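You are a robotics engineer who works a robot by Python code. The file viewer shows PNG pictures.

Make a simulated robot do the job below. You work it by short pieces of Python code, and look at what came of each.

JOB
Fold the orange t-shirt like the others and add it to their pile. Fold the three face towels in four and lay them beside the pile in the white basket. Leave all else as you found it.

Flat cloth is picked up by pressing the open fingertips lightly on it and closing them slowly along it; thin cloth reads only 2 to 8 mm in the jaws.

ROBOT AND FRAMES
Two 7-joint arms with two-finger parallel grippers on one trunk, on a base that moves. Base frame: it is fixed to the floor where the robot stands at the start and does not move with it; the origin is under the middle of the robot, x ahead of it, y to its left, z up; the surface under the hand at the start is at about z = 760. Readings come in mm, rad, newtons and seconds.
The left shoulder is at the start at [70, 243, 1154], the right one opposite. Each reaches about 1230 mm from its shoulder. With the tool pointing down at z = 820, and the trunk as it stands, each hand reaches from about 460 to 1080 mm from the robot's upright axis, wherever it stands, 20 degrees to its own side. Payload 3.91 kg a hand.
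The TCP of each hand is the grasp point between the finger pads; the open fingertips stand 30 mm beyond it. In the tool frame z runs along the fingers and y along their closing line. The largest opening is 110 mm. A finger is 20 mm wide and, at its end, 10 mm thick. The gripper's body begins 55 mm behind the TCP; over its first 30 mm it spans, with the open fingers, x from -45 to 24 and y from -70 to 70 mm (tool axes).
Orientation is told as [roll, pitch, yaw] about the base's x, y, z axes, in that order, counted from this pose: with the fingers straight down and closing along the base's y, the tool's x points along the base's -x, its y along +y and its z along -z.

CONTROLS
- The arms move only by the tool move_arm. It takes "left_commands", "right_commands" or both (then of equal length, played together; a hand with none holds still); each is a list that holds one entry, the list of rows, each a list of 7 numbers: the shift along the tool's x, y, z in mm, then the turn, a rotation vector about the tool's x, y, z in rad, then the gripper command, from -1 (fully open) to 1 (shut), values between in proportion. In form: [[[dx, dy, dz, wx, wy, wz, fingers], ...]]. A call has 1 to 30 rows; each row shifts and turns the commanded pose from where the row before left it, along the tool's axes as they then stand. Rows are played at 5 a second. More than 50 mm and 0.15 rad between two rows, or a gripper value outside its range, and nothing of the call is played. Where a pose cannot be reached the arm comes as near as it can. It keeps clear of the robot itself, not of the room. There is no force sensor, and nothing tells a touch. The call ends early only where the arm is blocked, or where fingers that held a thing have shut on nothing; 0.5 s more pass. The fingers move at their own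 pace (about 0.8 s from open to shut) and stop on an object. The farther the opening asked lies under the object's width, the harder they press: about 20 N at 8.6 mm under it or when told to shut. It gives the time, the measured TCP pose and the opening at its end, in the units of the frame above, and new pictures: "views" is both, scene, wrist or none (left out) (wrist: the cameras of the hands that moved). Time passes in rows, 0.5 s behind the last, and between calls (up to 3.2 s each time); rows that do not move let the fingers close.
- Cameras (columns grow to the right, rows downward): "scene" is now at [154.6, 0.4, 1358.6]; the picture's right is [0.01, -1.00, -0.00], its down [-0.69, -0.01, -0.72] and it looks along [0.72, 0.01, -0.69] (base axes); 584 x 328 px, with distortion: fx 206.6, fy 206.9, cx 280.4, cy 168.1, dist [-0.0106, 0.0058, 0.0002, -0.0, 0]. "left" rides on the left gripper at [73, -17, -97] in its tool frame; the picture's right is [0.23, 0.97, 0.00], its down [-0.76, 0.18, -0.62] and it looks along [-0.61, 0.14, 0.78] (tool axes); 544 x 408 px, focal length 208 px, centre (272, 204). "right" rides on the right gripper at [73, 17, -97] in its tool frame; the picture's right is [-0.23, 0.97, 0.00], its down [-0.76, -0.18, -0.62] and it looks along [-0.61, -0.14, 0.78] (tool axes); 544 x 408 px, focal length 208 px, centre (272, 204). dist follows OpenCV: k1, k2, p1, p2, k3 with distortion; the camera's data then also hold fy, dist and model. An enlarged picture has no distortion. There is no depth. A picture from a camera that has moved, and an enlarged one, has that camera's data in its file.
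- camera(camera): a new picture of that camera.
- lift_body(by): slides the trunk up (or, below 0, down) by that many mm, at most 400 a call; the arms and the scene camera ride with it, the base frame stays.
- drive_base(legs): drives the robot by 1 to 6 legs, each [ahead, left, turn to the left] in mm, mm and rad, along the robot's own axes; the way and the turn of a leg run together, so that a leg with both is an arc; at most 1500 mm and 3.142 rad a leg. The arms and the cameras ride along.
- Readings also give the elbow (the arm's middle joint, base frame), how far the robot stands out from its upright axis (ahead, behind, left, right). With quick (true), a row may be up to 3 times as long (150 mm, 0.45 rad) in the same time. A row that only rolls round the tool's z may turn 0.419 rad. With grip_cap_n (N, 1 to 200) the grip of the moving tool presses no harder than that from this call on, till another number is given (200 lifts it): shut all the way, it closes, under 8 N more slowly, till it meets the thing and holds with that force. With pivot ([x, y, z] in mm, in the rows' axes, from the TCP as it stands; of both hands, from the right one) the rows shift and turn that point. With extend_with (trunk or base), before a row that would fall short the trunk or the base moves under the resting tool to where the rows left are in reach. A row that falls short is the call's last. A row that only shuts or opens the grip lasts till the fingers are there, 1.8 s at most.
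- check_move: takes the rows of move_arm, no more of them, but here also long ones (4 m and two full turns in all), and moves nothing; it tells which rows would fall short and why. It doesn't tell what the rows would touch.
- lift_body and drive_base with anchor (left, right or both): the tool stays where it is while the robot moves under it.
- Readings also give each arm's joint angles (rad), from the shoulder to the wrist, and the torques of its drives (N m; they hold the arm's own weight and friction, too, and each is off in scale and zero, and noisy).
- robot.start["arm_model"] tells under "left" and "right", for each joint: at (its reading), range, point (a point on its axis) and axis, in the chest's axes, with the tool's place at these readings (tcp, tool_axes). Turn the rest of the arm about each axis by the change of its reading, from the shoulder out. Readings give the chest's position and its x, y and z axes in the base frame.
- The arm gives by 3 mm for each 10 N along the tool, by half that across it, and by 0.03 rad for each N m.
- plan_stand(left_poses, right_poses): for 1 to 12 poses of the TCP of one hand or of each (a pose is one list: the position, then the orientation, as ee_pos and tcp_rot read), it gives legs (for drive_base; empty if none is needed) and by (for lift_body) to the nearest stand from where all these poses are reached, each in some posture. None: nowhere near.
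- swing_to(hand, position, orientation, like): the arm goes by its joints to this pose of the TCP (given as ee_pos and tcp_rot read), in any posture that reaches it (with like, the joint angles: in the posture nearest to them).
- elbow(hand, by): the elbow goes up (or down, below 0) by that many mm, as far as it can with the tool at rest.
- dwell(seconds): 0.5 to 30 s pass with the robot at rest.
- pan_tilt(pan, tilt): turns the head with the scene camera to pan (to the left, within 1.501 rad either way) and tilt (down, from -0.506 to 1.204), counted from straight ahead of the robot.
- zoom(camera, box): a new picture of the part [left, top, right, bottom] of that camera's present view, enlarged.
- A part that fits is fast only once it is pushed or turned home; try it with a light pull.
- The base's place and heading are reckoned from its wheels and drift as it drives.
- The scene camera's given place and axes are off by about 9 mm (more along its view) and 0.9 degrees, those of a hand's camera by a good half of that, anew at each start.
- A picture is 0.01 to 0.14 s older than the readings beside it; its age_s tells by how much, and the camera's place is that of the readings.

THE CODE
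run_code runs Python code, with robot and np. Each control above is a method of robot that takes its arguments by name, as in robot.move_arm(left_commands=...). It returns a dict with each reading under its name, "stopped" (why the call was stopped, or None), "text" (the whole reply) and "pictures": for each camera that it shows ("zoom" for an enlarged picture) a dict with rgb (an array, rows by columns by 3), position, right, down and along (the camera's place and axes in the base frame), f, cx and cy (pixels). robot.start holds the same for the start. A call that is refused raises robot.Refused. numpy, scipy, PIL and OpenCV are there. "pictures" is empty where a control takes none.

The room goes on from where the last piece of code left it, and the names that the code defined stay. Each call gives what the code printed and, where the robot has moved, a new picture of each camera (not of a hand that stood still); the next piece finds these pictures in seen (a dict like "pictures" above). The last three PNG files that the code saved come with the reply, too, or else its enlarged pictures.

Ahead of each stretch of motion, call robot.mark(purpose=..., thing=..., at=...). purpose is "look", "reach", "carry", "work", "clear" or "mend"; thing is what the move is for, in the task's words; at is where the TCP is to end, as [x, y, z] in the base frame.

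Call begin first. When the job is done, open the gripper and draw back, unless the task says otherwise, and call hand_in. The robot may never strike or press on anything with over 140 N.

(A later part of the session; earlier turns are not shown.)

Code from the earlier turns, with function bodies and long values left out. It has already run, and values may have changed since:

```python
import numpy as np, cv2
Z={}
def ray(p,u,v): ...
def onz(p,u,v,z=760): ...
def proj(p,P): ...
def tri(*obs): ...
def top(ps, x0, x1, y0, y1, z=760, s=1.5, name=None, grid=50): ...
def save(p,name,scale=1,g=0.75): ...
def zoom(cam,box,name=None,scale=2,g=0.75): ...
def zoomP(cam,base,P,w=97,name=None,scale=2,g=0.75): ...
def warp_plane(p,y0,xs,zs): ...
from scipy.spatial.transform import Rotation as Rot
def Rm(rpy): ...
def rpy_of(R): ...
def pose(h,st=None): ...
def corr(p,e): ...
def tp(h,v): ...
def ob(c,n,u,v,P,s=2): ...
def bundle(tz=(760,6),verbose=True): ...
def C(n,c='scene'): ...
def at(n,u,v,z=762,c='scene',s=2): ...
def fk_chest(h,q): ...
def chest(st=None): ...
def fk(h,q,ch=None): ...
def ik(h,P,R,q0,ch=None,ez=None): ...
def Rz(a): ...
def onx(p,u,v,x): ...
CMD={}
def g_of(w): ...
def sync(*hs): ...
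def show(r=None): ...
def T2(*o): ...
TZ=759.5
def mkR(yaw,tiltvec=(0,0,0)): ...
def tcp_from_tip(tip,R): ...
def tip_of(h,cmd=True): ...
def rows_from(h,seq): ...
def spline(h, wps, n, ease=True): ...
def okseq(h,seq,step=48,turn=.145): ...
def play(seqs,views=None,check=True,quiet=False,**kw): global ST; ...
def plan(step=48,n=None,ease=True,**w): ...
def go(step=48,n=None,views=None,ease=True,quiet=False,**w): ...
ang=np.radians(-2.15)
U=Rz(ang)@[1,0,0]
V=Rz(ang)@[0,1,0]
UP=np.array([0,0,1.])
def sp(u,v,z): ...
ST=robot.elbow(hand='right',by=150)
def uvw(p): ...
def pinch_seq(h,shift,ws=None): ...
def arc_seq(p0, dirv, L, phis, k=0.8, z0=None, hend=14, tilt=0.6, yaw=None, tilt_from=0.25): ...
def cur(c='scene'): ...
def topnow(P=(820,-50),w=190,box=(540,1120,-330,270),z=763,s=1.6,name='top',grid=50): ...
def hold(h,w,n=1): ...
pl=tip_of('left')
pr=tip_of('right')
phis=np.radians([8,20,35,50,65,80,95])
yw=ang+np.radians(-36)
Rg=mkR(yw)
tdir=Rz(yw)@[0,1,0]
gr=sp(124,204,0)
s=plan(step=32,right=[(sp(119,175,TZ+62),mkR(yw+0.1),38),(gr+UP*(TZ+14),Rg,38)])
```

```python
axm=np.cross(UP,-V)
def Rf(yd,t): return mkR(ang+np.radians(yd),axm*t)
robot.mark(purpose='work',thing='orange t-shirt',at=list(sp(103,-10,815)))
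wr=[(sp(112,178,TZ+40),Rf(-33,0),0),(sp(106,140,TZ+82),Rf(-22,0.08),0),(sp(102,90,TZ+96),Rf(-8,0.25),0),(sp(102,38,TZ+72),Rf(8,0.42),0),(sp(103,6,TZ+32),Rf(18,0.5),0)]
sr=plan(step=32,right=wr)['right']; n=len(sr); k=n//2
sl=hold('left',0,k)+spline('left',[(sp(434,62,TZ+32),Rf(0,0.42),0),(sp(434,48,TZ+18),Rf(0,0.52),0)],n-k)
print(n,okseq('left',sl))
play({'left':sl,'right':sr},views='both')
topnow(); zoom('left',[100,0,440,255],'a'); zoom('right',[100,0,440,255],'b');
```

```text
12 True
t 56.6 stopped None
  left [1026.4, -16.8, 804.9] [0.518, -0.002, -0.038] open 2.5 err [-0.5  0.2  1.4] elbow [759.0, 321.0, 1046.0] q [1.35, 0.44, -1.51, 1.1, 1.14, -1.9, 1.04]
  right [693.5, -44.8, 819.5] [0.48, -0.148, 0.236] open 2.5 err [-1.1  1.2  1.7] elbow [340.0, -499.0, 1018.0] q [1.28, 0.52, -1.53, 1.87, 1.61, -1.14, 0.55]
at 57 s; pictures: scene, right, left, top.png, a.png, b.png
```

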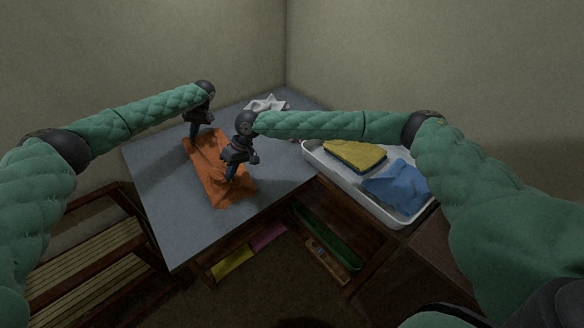

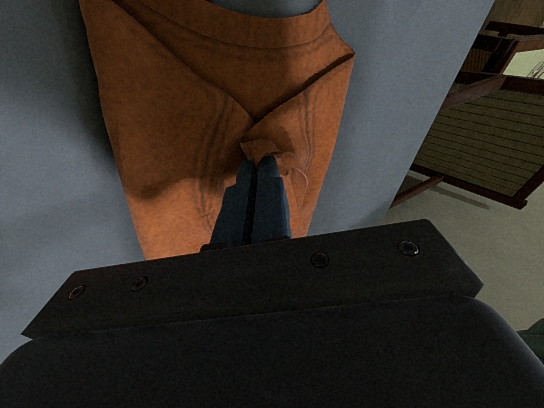

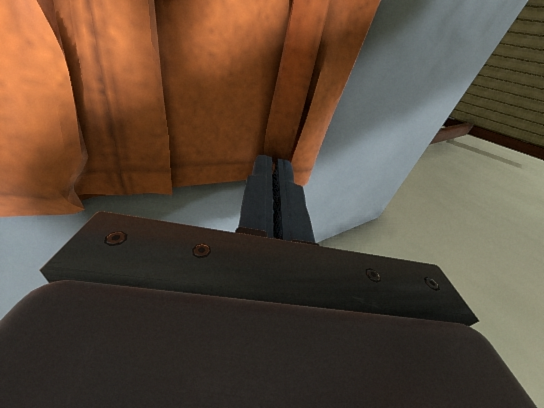

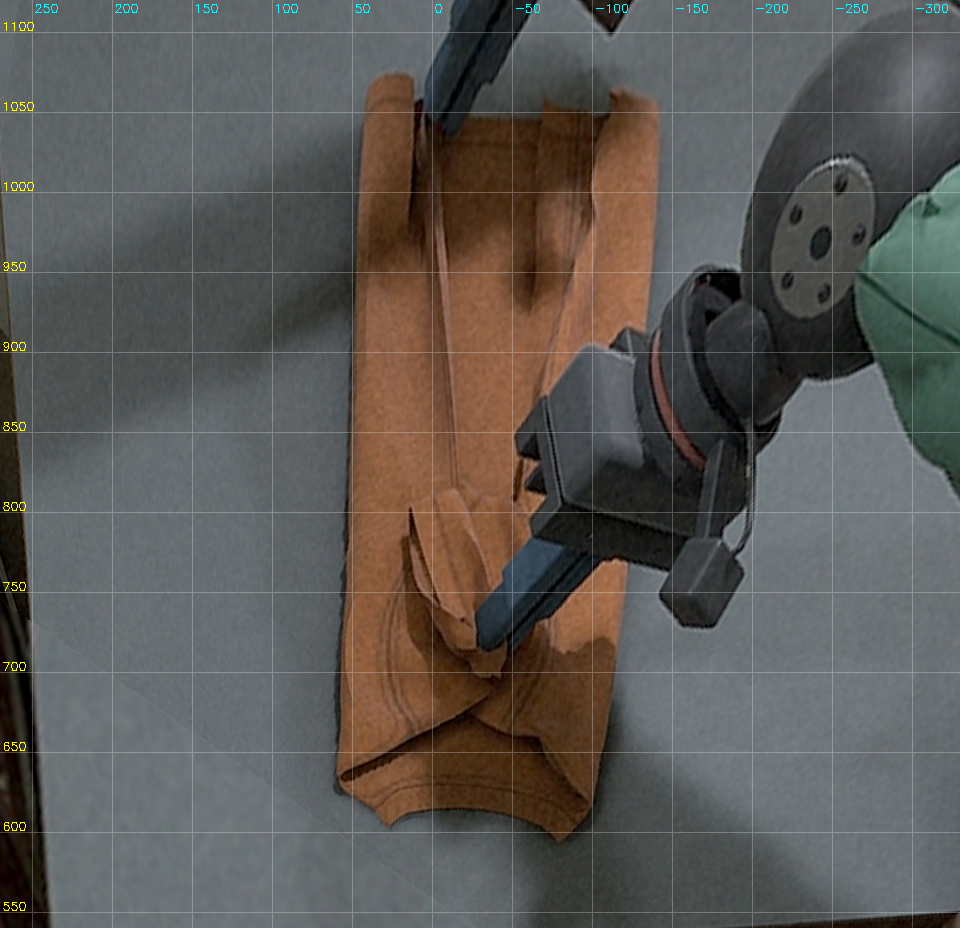

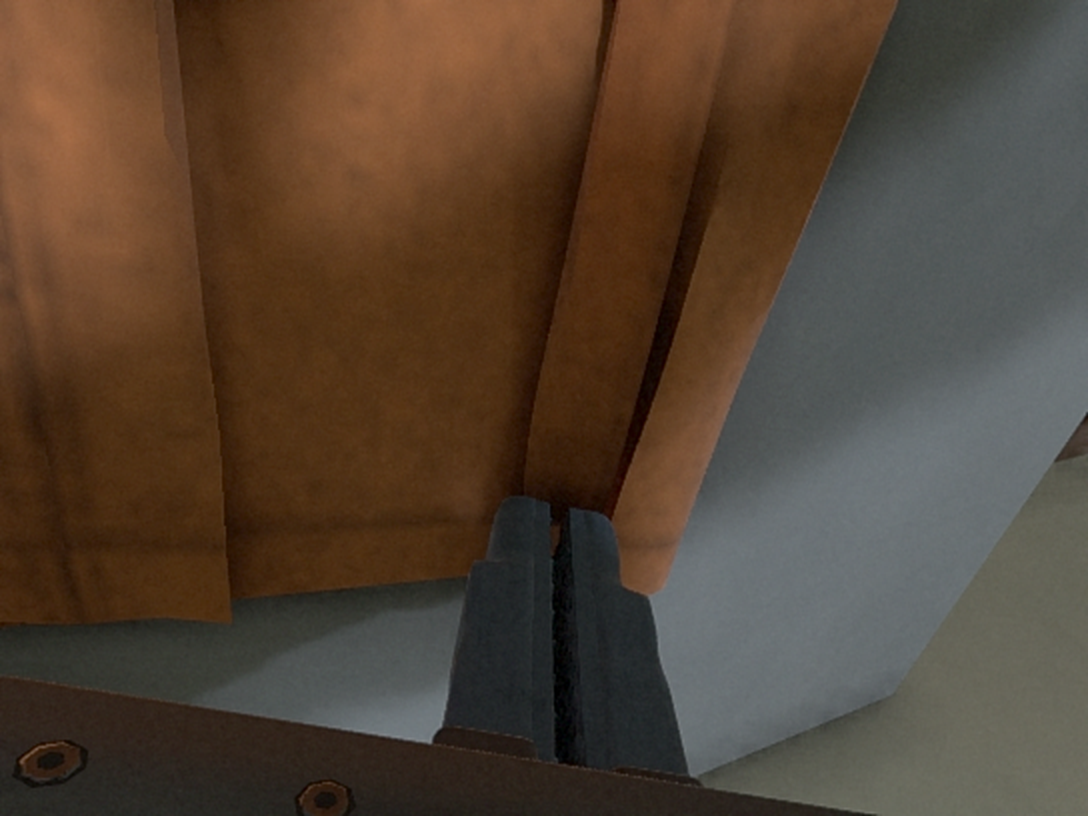

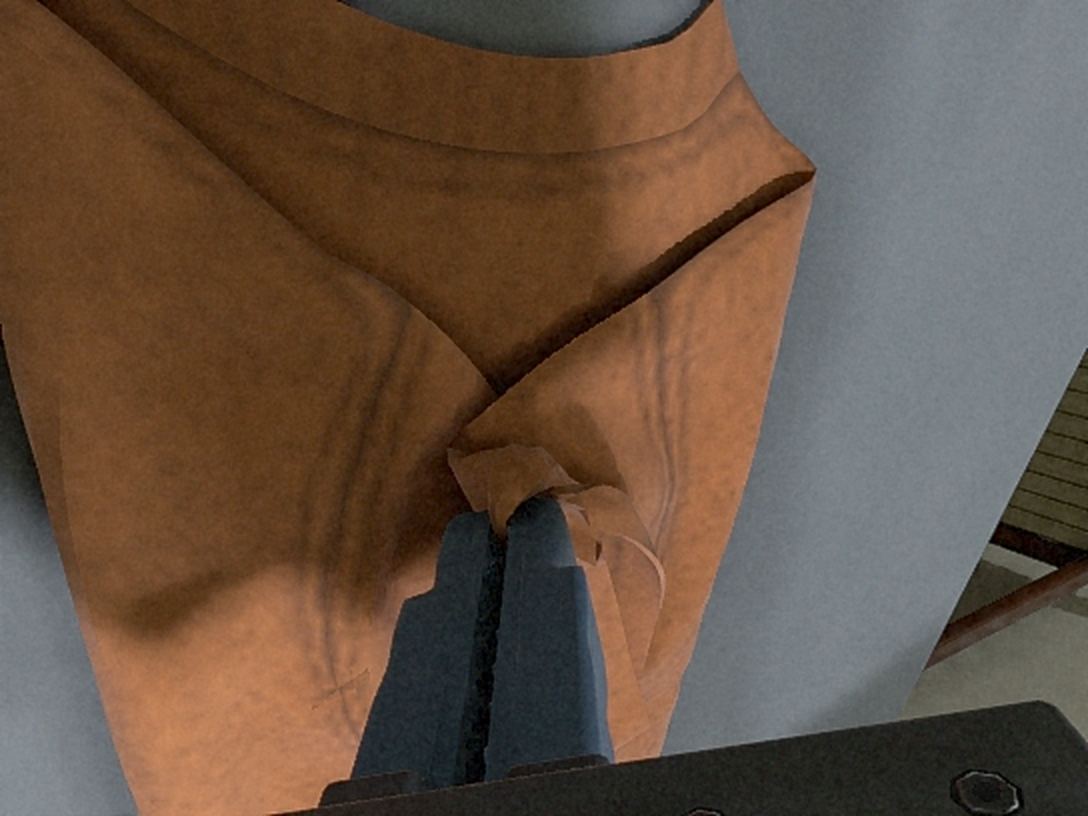

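```python
s=plan(step=10,left=[(sp(434,46,TZ+15),Rf(0,0.52),0)],right=[(sp(103,2,TZ+24),Rf(18,0.5),0)])
for h in s: s[h]+=[(s[h][-1][0],s[h][-1][1],24)]*2
robot.mark(purpose='clear',thing='orange t-shirt',at=list(sp(103,-40,850)))
play(s,quiet=True)
def Rsh(h,lean,out):   # closing along U; lean>0: body toward the hem; out>0: body to its own side
    sg=1 if h=='left' else -1
    return Rot.from_rotvec(V*lean).as_matrix()@Rot.from_rotvec(-sg*U*out).as_matrix()@mkR(ang-sg*np.pi/2)
robot.mark(purpose='reach',thing='orange t-shirt',at=list(sp(40,-55,795)))
pl_=plan(step=45,left=[(sp(434,22,TZ+45),Rf(-3,0.5),28),(sp(330,60,TZ+105),Rf(-30,0.15),36),(sp(130,100,TZ+95),Rsh('left',-0.05,0.1),38),(sp(42,88,TZ+55),Rsh('left',-0.12,0.1),38)],
   right=[(sp(104,-28,TZ+52),Rf(20,0.5),28),(sp(80,-60,TZ+85),Rf(50,0.3),36),(sp(38,-64,TZ+55),Rsh('right',-0.12,0.1),38)])
print(len(pl_['left']))
play(pl_,views='both')
topnow(); save(seen['left'] if False else ST['pictures']['left'],'a',2); Z['a']=ST['pictures']['left']; save(ST['pictures']['right'],'b',2); Z['b']=ST['pictures']['right']
```

```text
19
t 62.7 stopped None
  left [633.6, 56.6, 845.0] [0.117, -0.101, -1.62] open 37.5 err [-0.2  0.9  0.9] elbow [708.0, 569.0, 1021.0] q [1.18, 0.9, -1.42, 2.33, 1.14, -1.55, 0.24]
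  right [622.6, -101.4, 846.1] [-0.12, -0.096, 1.545] open 38.4 err [-1.3  0.6  2. ] elbow [317.0, -532.0, 1089.0] q [1.44, 0.61, -1.66, 2.1, 1.32, -1.34, -0.46]
at 63 s; pictures: scene, right, left, top.png, a.png, b.png
```

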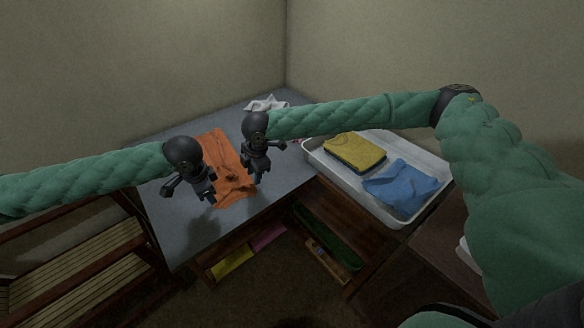

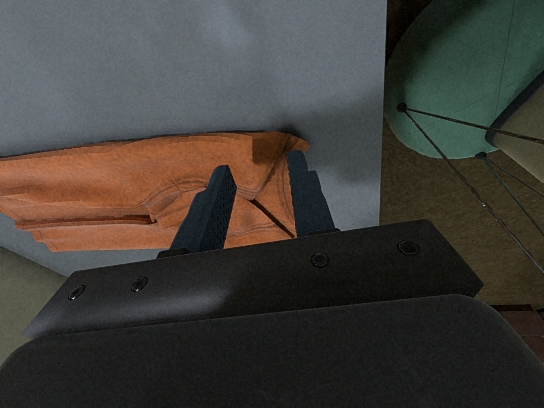

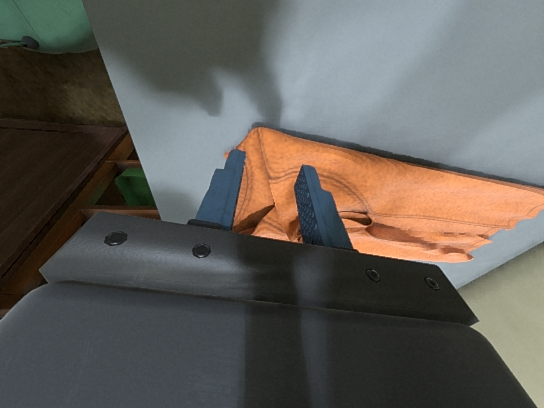

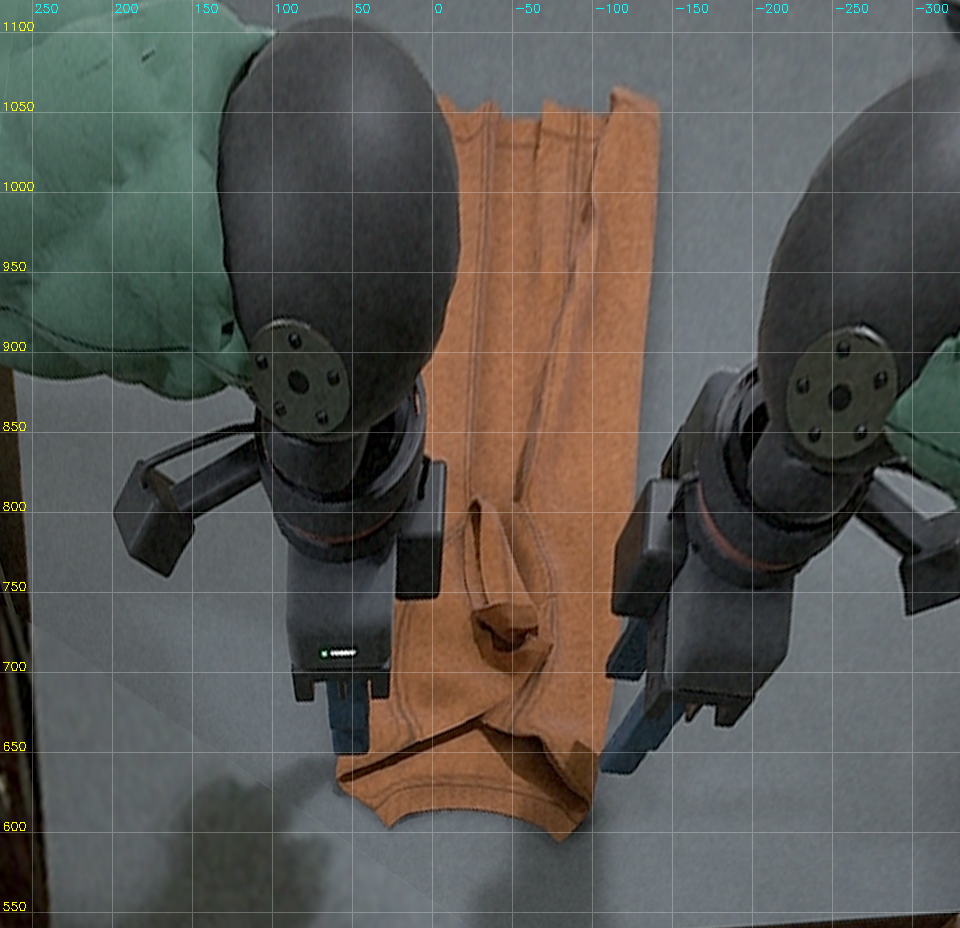

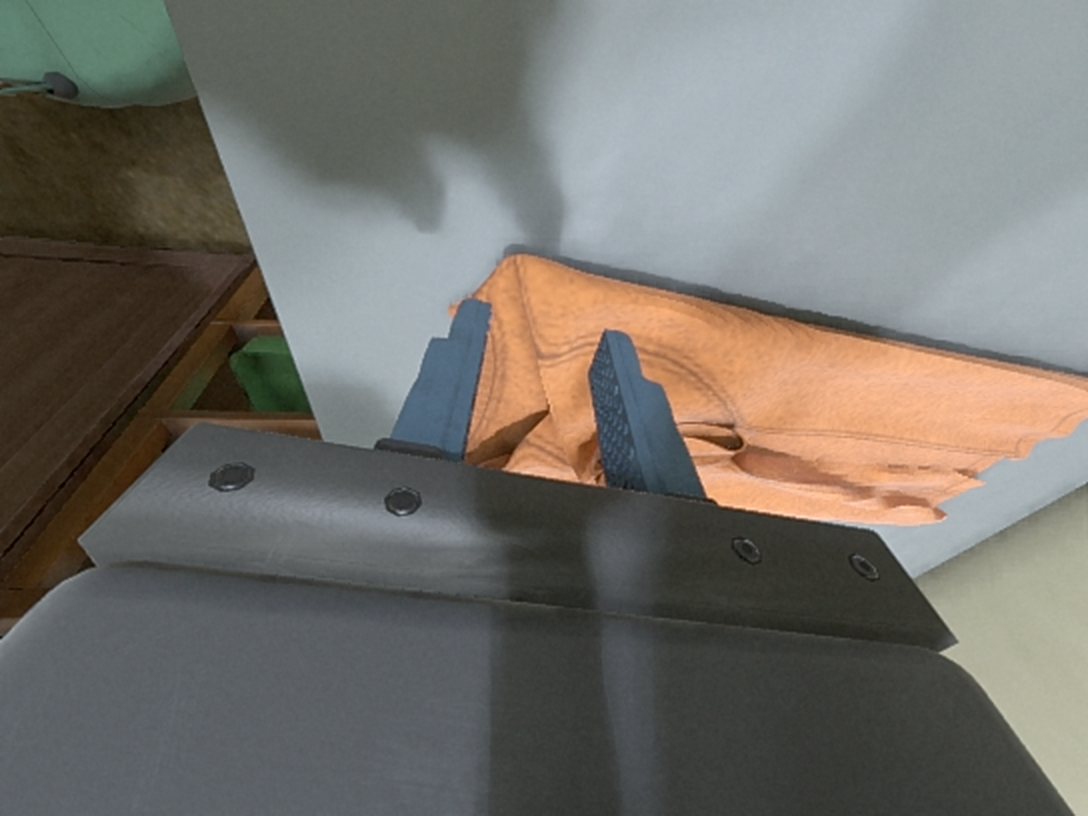

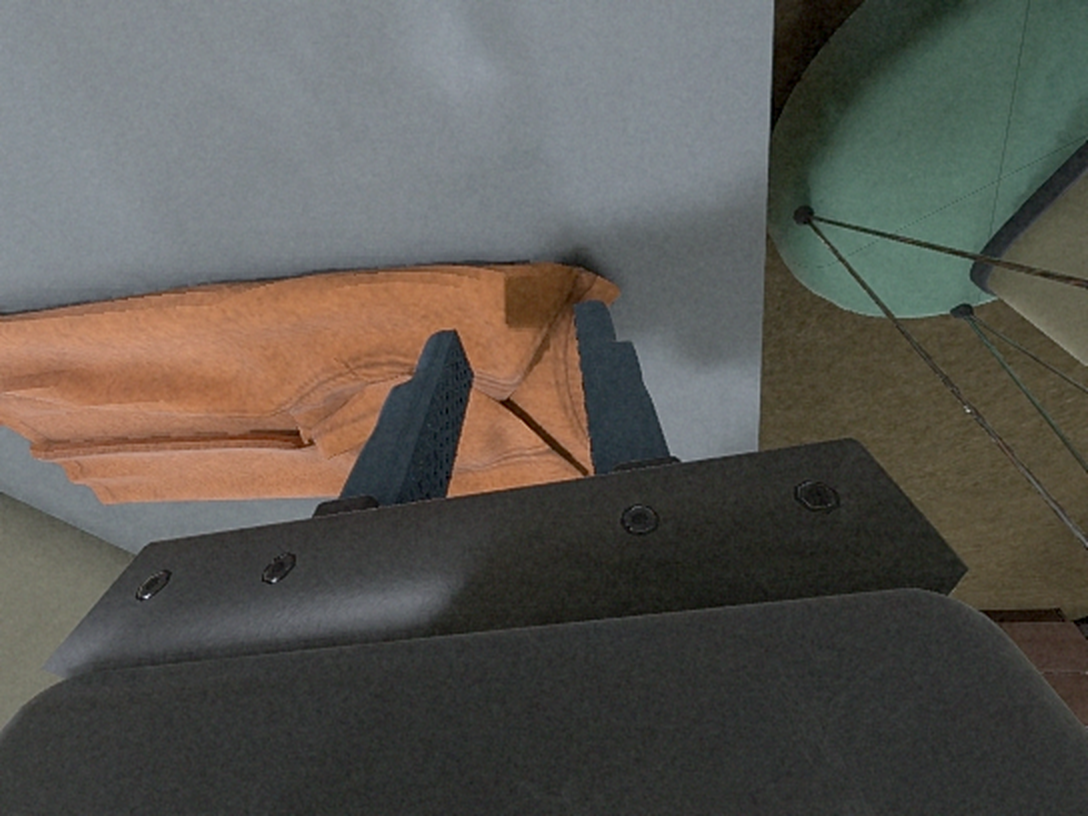

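```python
print(uvw(at('a',515,255,766,'left')),uvw(at('b',580,268,766,'right')),uvw(at('b',617,297,763,'right')))
RL=Rsh('left',-0.10,0.07); RR=Rsh('right',-0.08,0.07)
gl=sp(40,80,0); gr=sp(34,-50,0)
go(step=16,left=[(gl+UP*(TZ+16),RL,38),(gl+UP*(TZ+0.5),RL,38)],right=[(gr+UP*(TZ+16),RR,38),(gr+UP*(TZ+0.5),RR,38)],views='wrist')
zoom('left',[150,60,390,240],'a'); zoom('right',[150,60,390,240],'b');
```

```text
[ 33.3  96.8 766. ] [ 16.8 -61.2 766. ] [  3.1 -43.4 763. ]
t 64.4 stopped None
  left [631.6, 47.7, 793.5] [0.096, -0.07, -1.62] open 37.2 err [-0.5  0.8  3.7] elbow [708.0, 555.0, 999.0] q [1.14, 0.86, -1.47, 2.28, 1.09, -1.53, 0.23]
  right [620.4, -86.0, 793.5] [-0.08, -0.068, 1.541] open 37.0 err [-1.2  1.   3.7] elbow [334.0, -516.0, 1061.0] q [1.38, 0.56, -1.7, 2.06, 1.27, -1.35, -0.44]
at 64 s; pictures: scene, right, left, a.png, b.png
```

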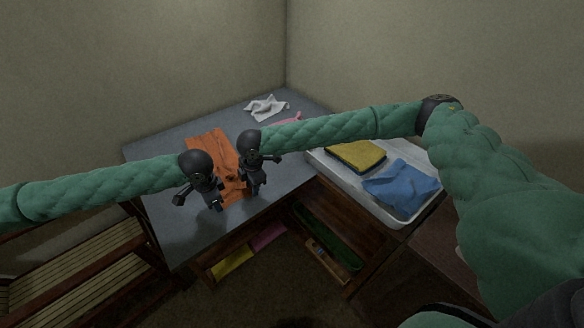

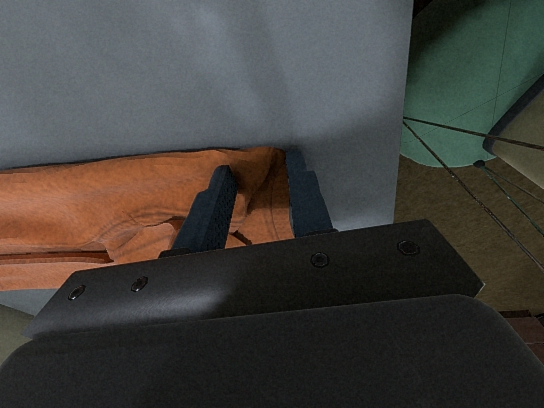

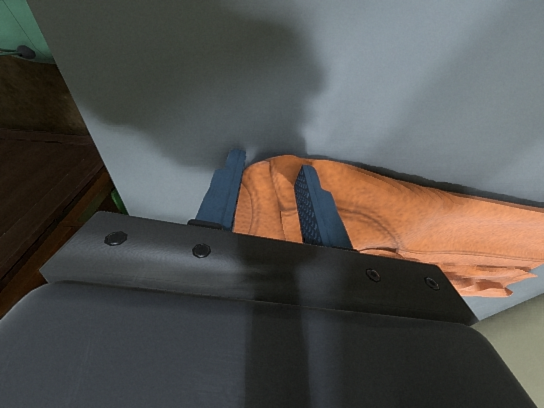

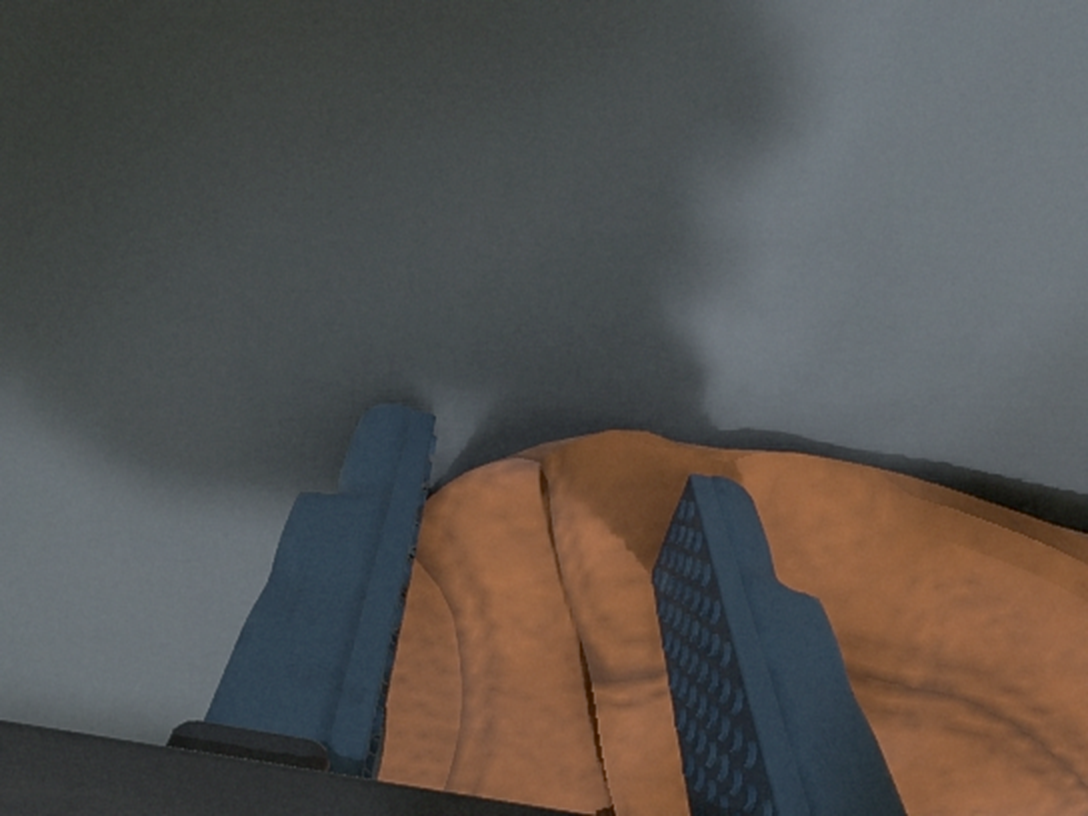

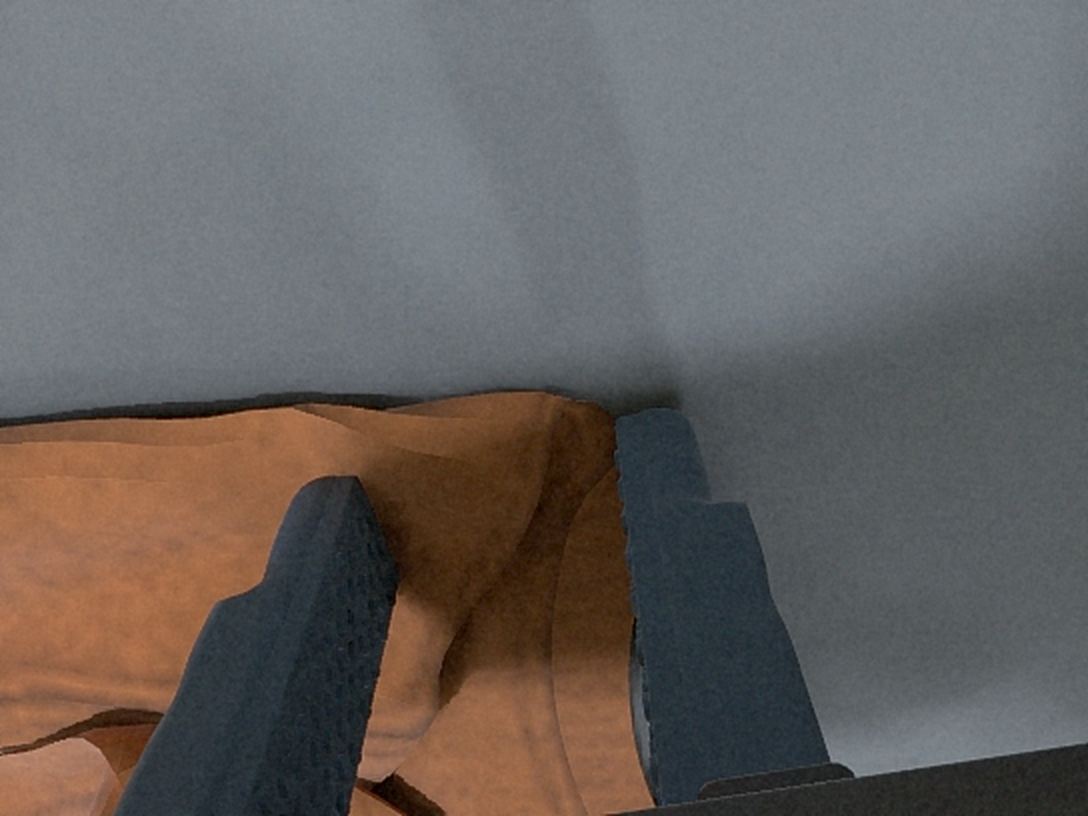

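```python
robot.mark(purpose='work',thing='orange t-shirt',at=list(sp(418,-50,815)))
play({h:pinch_seq(h,U*8-UP*1,[32,26,20,14,0,0]) for h in('left','right')},views='wrist')
zoom('left',[150,60,390,240],'a'); zoom('right',[150,60,390,240],'b');
```

```text
t 65.9 stopped None
  left [638.3, 47.0, 793.4] [0.098, -0.07, -1.613] open 7.6 err [-1.8  0.4  4.6] elbow [708.0, 555.0, 999.0] q [1.14, 0.86, -1.47, 2.26, 1.09, -1.52, 0.22]
  right [627.3, -86.0, 793.5] [-0.073, -0.066, 1.541] open 8.1 err [-2.3  1.3  4.7] elbow [338.0, -512.0, 1060.0] q [1.38, 0.55, -1.7, 2.04, 1.28, -1.35, -0.46]
at 66 s; pictures: scene, right, left, a.png, b.png
```

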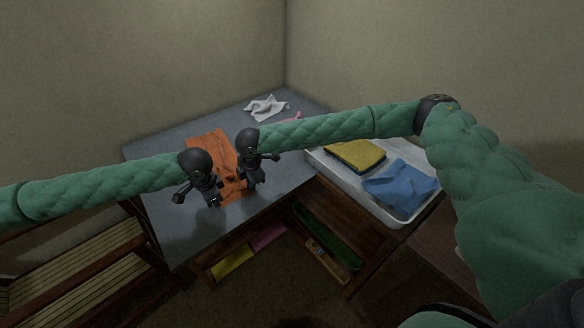

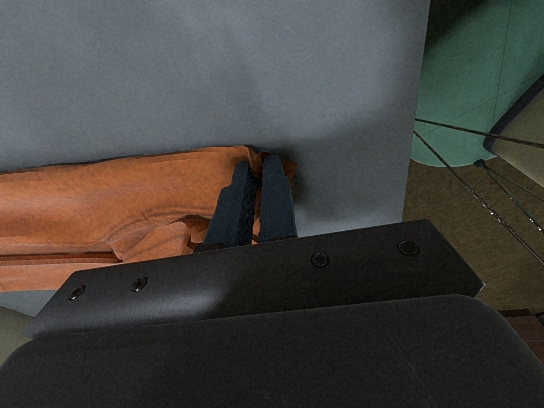

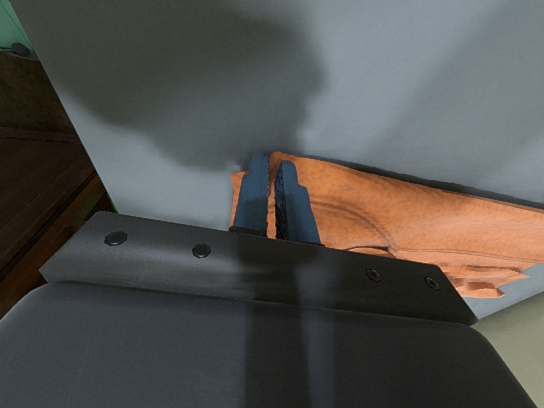

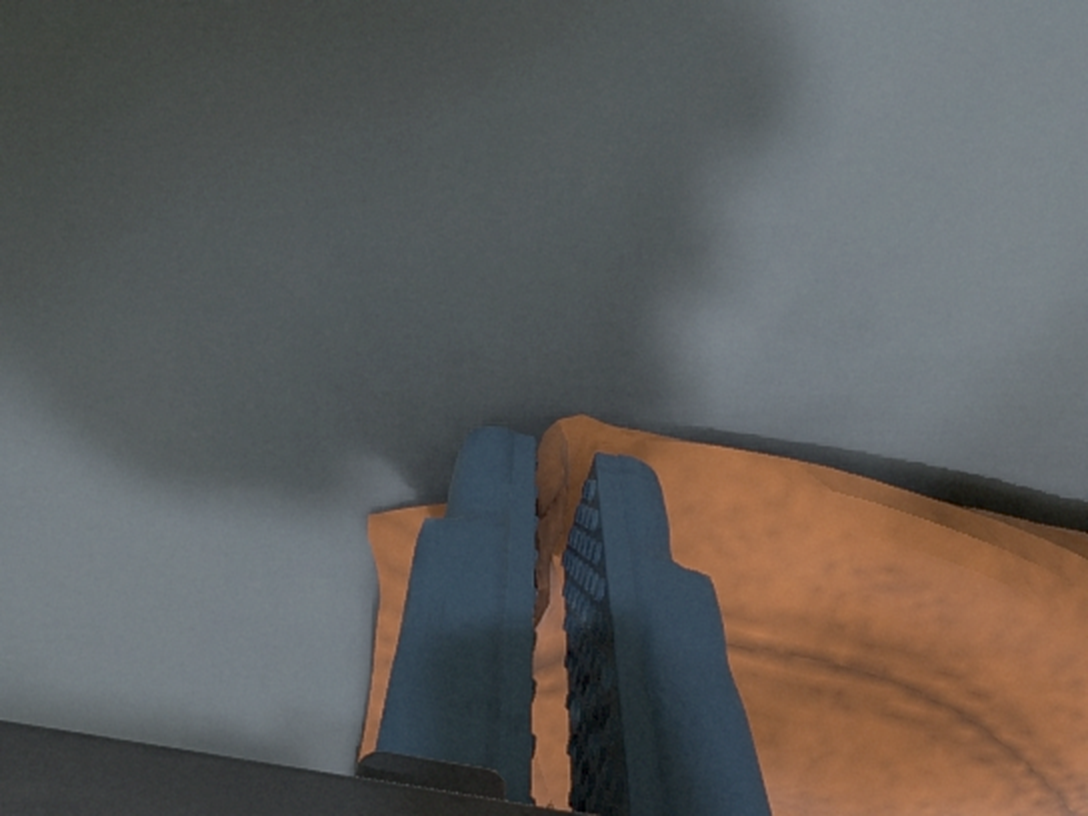

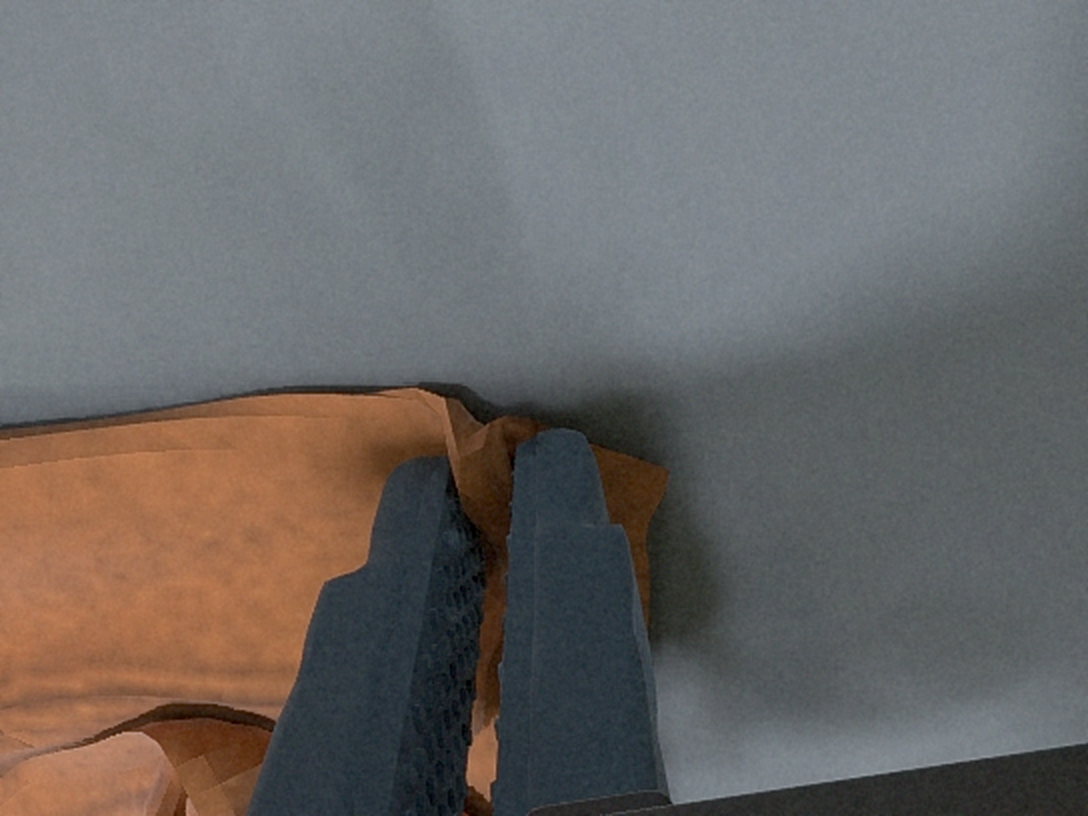

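```python
def half_pts(phs):
    out={'left':[],'right':[]}
    for ph in np.radians(phs):
        f=ph/np.pi
        for h,u0,u1,v0 in (('left',48,411,80),('right',42,416,-50)):
            u=u0+(u1-u0)*(1-np.cos(ph))/2; z=TZ+3+160*np.sin(ph)+26*f*f
            R=Rsh(h,-0.09+0.27*min(1,f*1.3),0.07)
            out[h].append((tcp_from_tip(sp(u,v0-14*f,z),R),R,0.))
    return out
c=robot.check_move(**{h+'_commands':[rows_from(h,s)] for h,s in half_pts([30,60,90,120,150,165,180]).items()}); print(c['text'])
play(half_pts([4,12,23,35,47,59,71,83,95,107,119,131,142,150]),views='both')
zoomP('scene',cur(),[900,-50,800],130,'a');
```

```text
every row is in reach
t 69.2 stopped None
  left [985.7, 22.2, 890.9] [-0.183, -0.071, -1.597] open 2.5 err [-0.7  0.3  0.9] elbow [751.0, 466.0, 1060.0] q [1.33, 0.71, -1.3, 1.4, 1.56, -1.66, -0.48]
  right [984.8, -111.3, 892.3] [0.182, -0.07, 1.52] open 3.1 err [-0.8  1.1  2.3] elbow [527.0, -273.0, 1119.0] q [1.51, -0.02, -1.58, 0.8, 1.66, -1.65, -1.15]
at 70 s; pictures: scene, right, left, a.png
```

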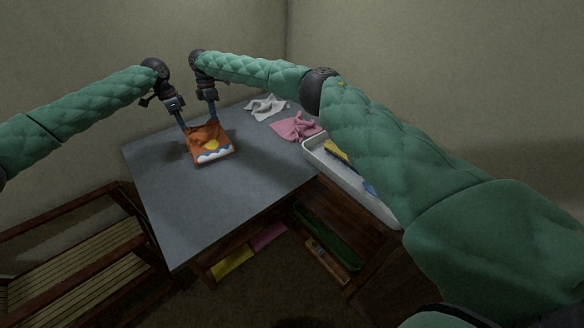

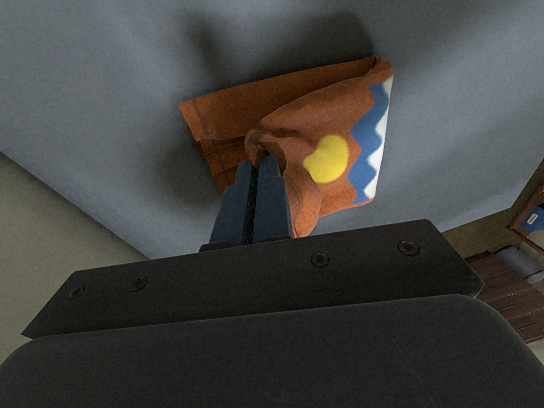

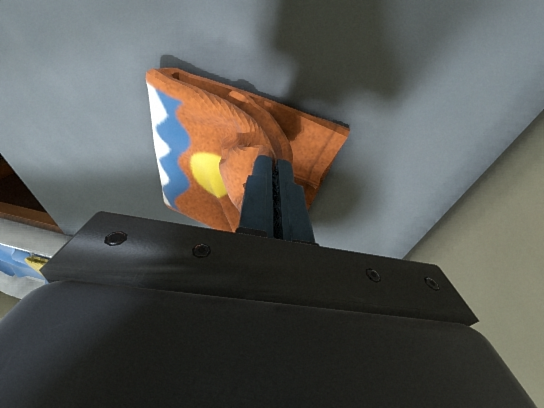

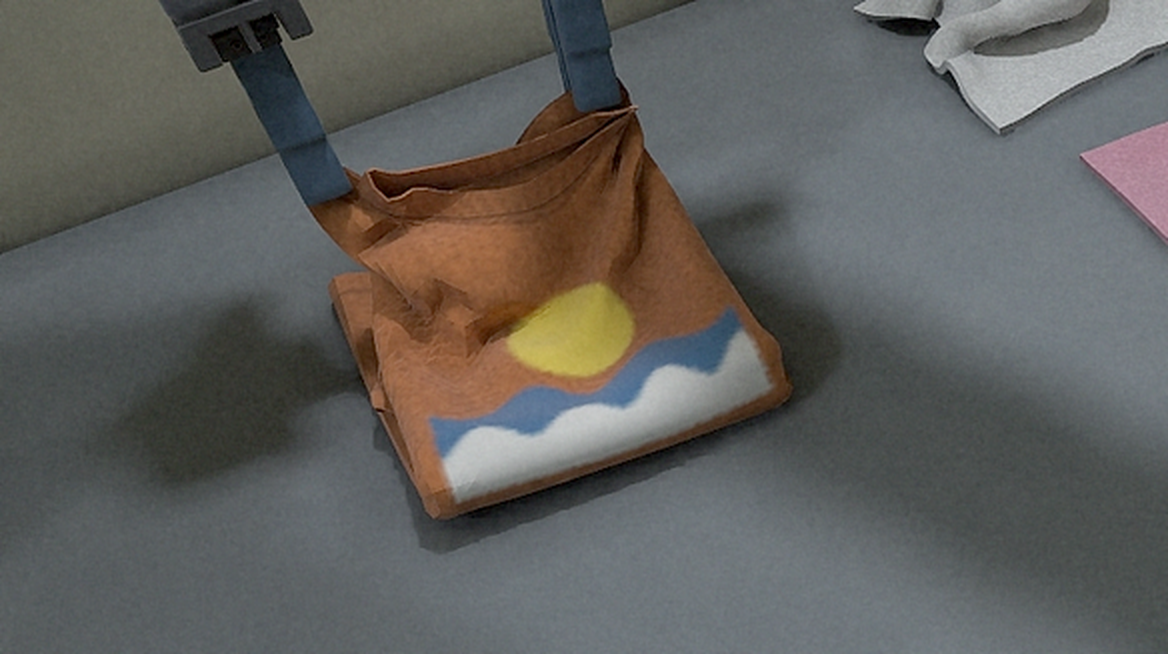

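```python
Z['L7']=ST['pictures']['left'];Z['R7']=ST['pictures']['right']
for nm,o in [('hemL',[('a','scene',333,277),('L7','left',698,254)]),('foldL',[('a','scene',438,515),('L7','left',294,146)]),('foldR',[('a','scene',790,385),('R7','right',784,136)])]:
    X,e=T2(*o); print(nm,uvw(X),e)
print('hemR',uvw(at('R7',180,104,775,'right',1)))
zoom('left',[130,40,390,235],'b'); zoom('right',[150,30,410,225],'c');
```

```text
hemL [443.4  82.4 775.2] [4.9, 4.9]
foldL [245.3  82.5 782.1] [1.5, 1.5]
foldR [243.1 -77.5 780.9] [3.5, 3.5]
hemR [439.6 -95.4 775. ]
at 74 s; pictures: b.png, c.png
```

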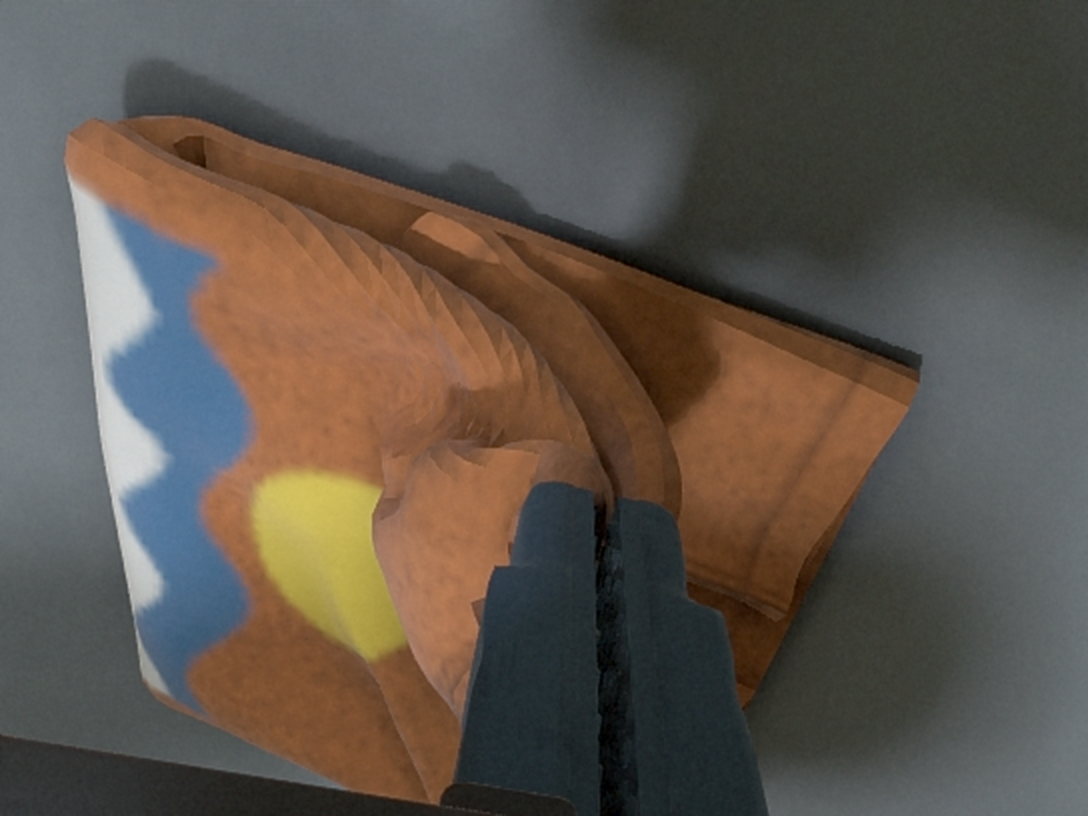

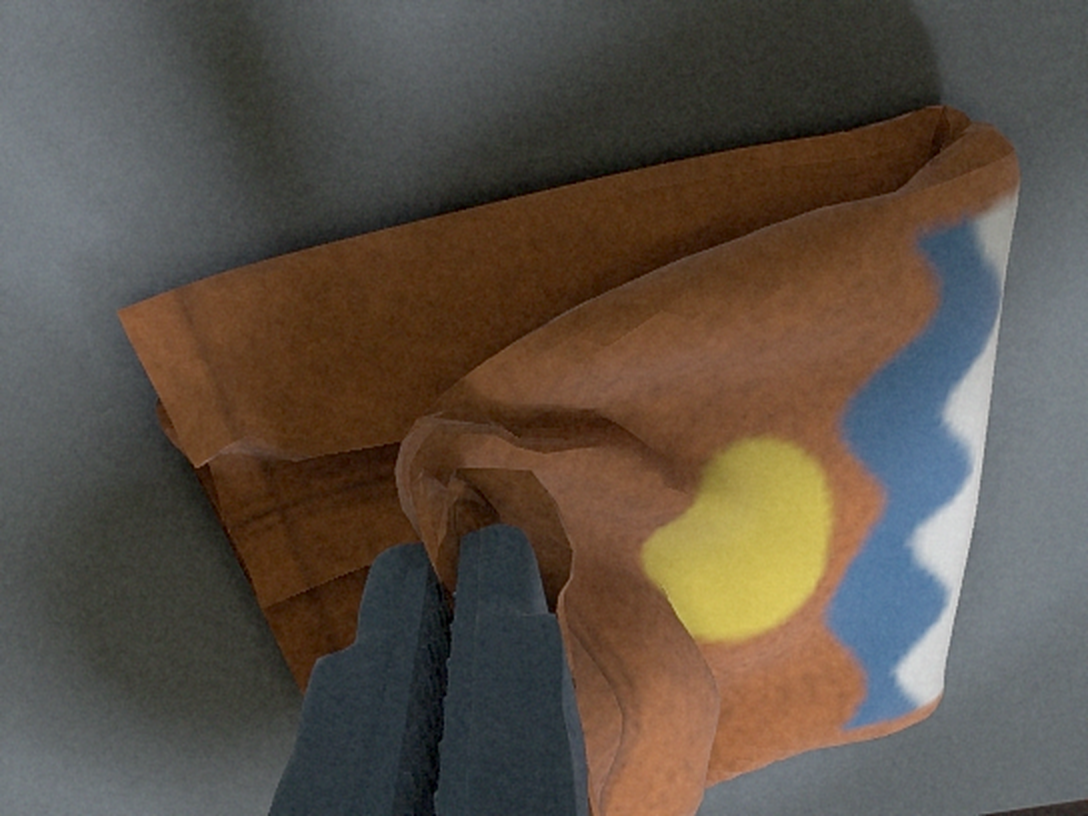

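```python
RL=Rsh('left',0.2,0.07); RR=Rsh('right',0.2,0.07)
s=plan(step=24,left=[(sp(404,63,TZ+58),RL,0),(sp(411,61,TZ+22),RL,0)],right=[(sp(408,-68,TZ+58),RR,0),(sp(414,-70,TZ+22),RR,0)])
play(s,views='wrist'); zoom('left',[130,40,390,235],'b'); zoom('right',[150,30,410,225],'c')
robot.mark(purpose='clear',thing='orange t-shirt',at=list(sp(425,-75,860)))
play({h:hold(h,26,2) for h in CMD},quiet=True)
RL=Rsh('left',0.08,0.07); RR=Rsh('right',0.08,0.07)
go(step=28,left=[(sp(426,62,TZ+45),RL,30),(sp(420,68,TZ+85),RL,38)],right=[(sp(429,-71,TZ+45),RR,30),(sp(420,-75,TZ+85),RR,38)],views='both')
zoomP('scene',cur(),[930,-50,780],110,'a');
```

```text
t 79.4 stopped None
  left [1010.4, 13.7, 811.9] [-0.199, -0.07, -1.595] open 2.5 err [-0.6  0.1  1.1] elbow [750.0, 438.0, 1030.0] q [1.27, 0.65, -1.33, 1.27, 1.52, -1.59, -0.57]
  right [1007.2, -120.8, 812.7] [0.204, -0.065, 1.517] open 3.1 err [-1.7  0.8  1.9] elbow [542.0, -210.0, 1077.0] q [1.43, -0.13, -1.59, 0.53, 1.61, -1.61, -1.3]
t 81.9 stopped None
  left [1015.1, 20.2, 876.6] [-0.082, -0.075, -1.602] open 37.5 err [-1.6 -0.2  2.3] elbow [752.0, 461.0, 1063.0] q [1.34, 0.7, -1.34, 1.36, 1.48, -1.58, -0.52]
  right [1009.5, -126.3, 876.3] [0.08, -0.065, 1.527] open 38.1 err [-1.7  0.4  2. ] elbow [529.0, -268.0, 1116.0] q [1.5, -0.03, -1.61, 0.76, 1.64, -1.54, -1.19]
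at 82 s; pictures: scene, right, left, b.png, c.png, a.png
```

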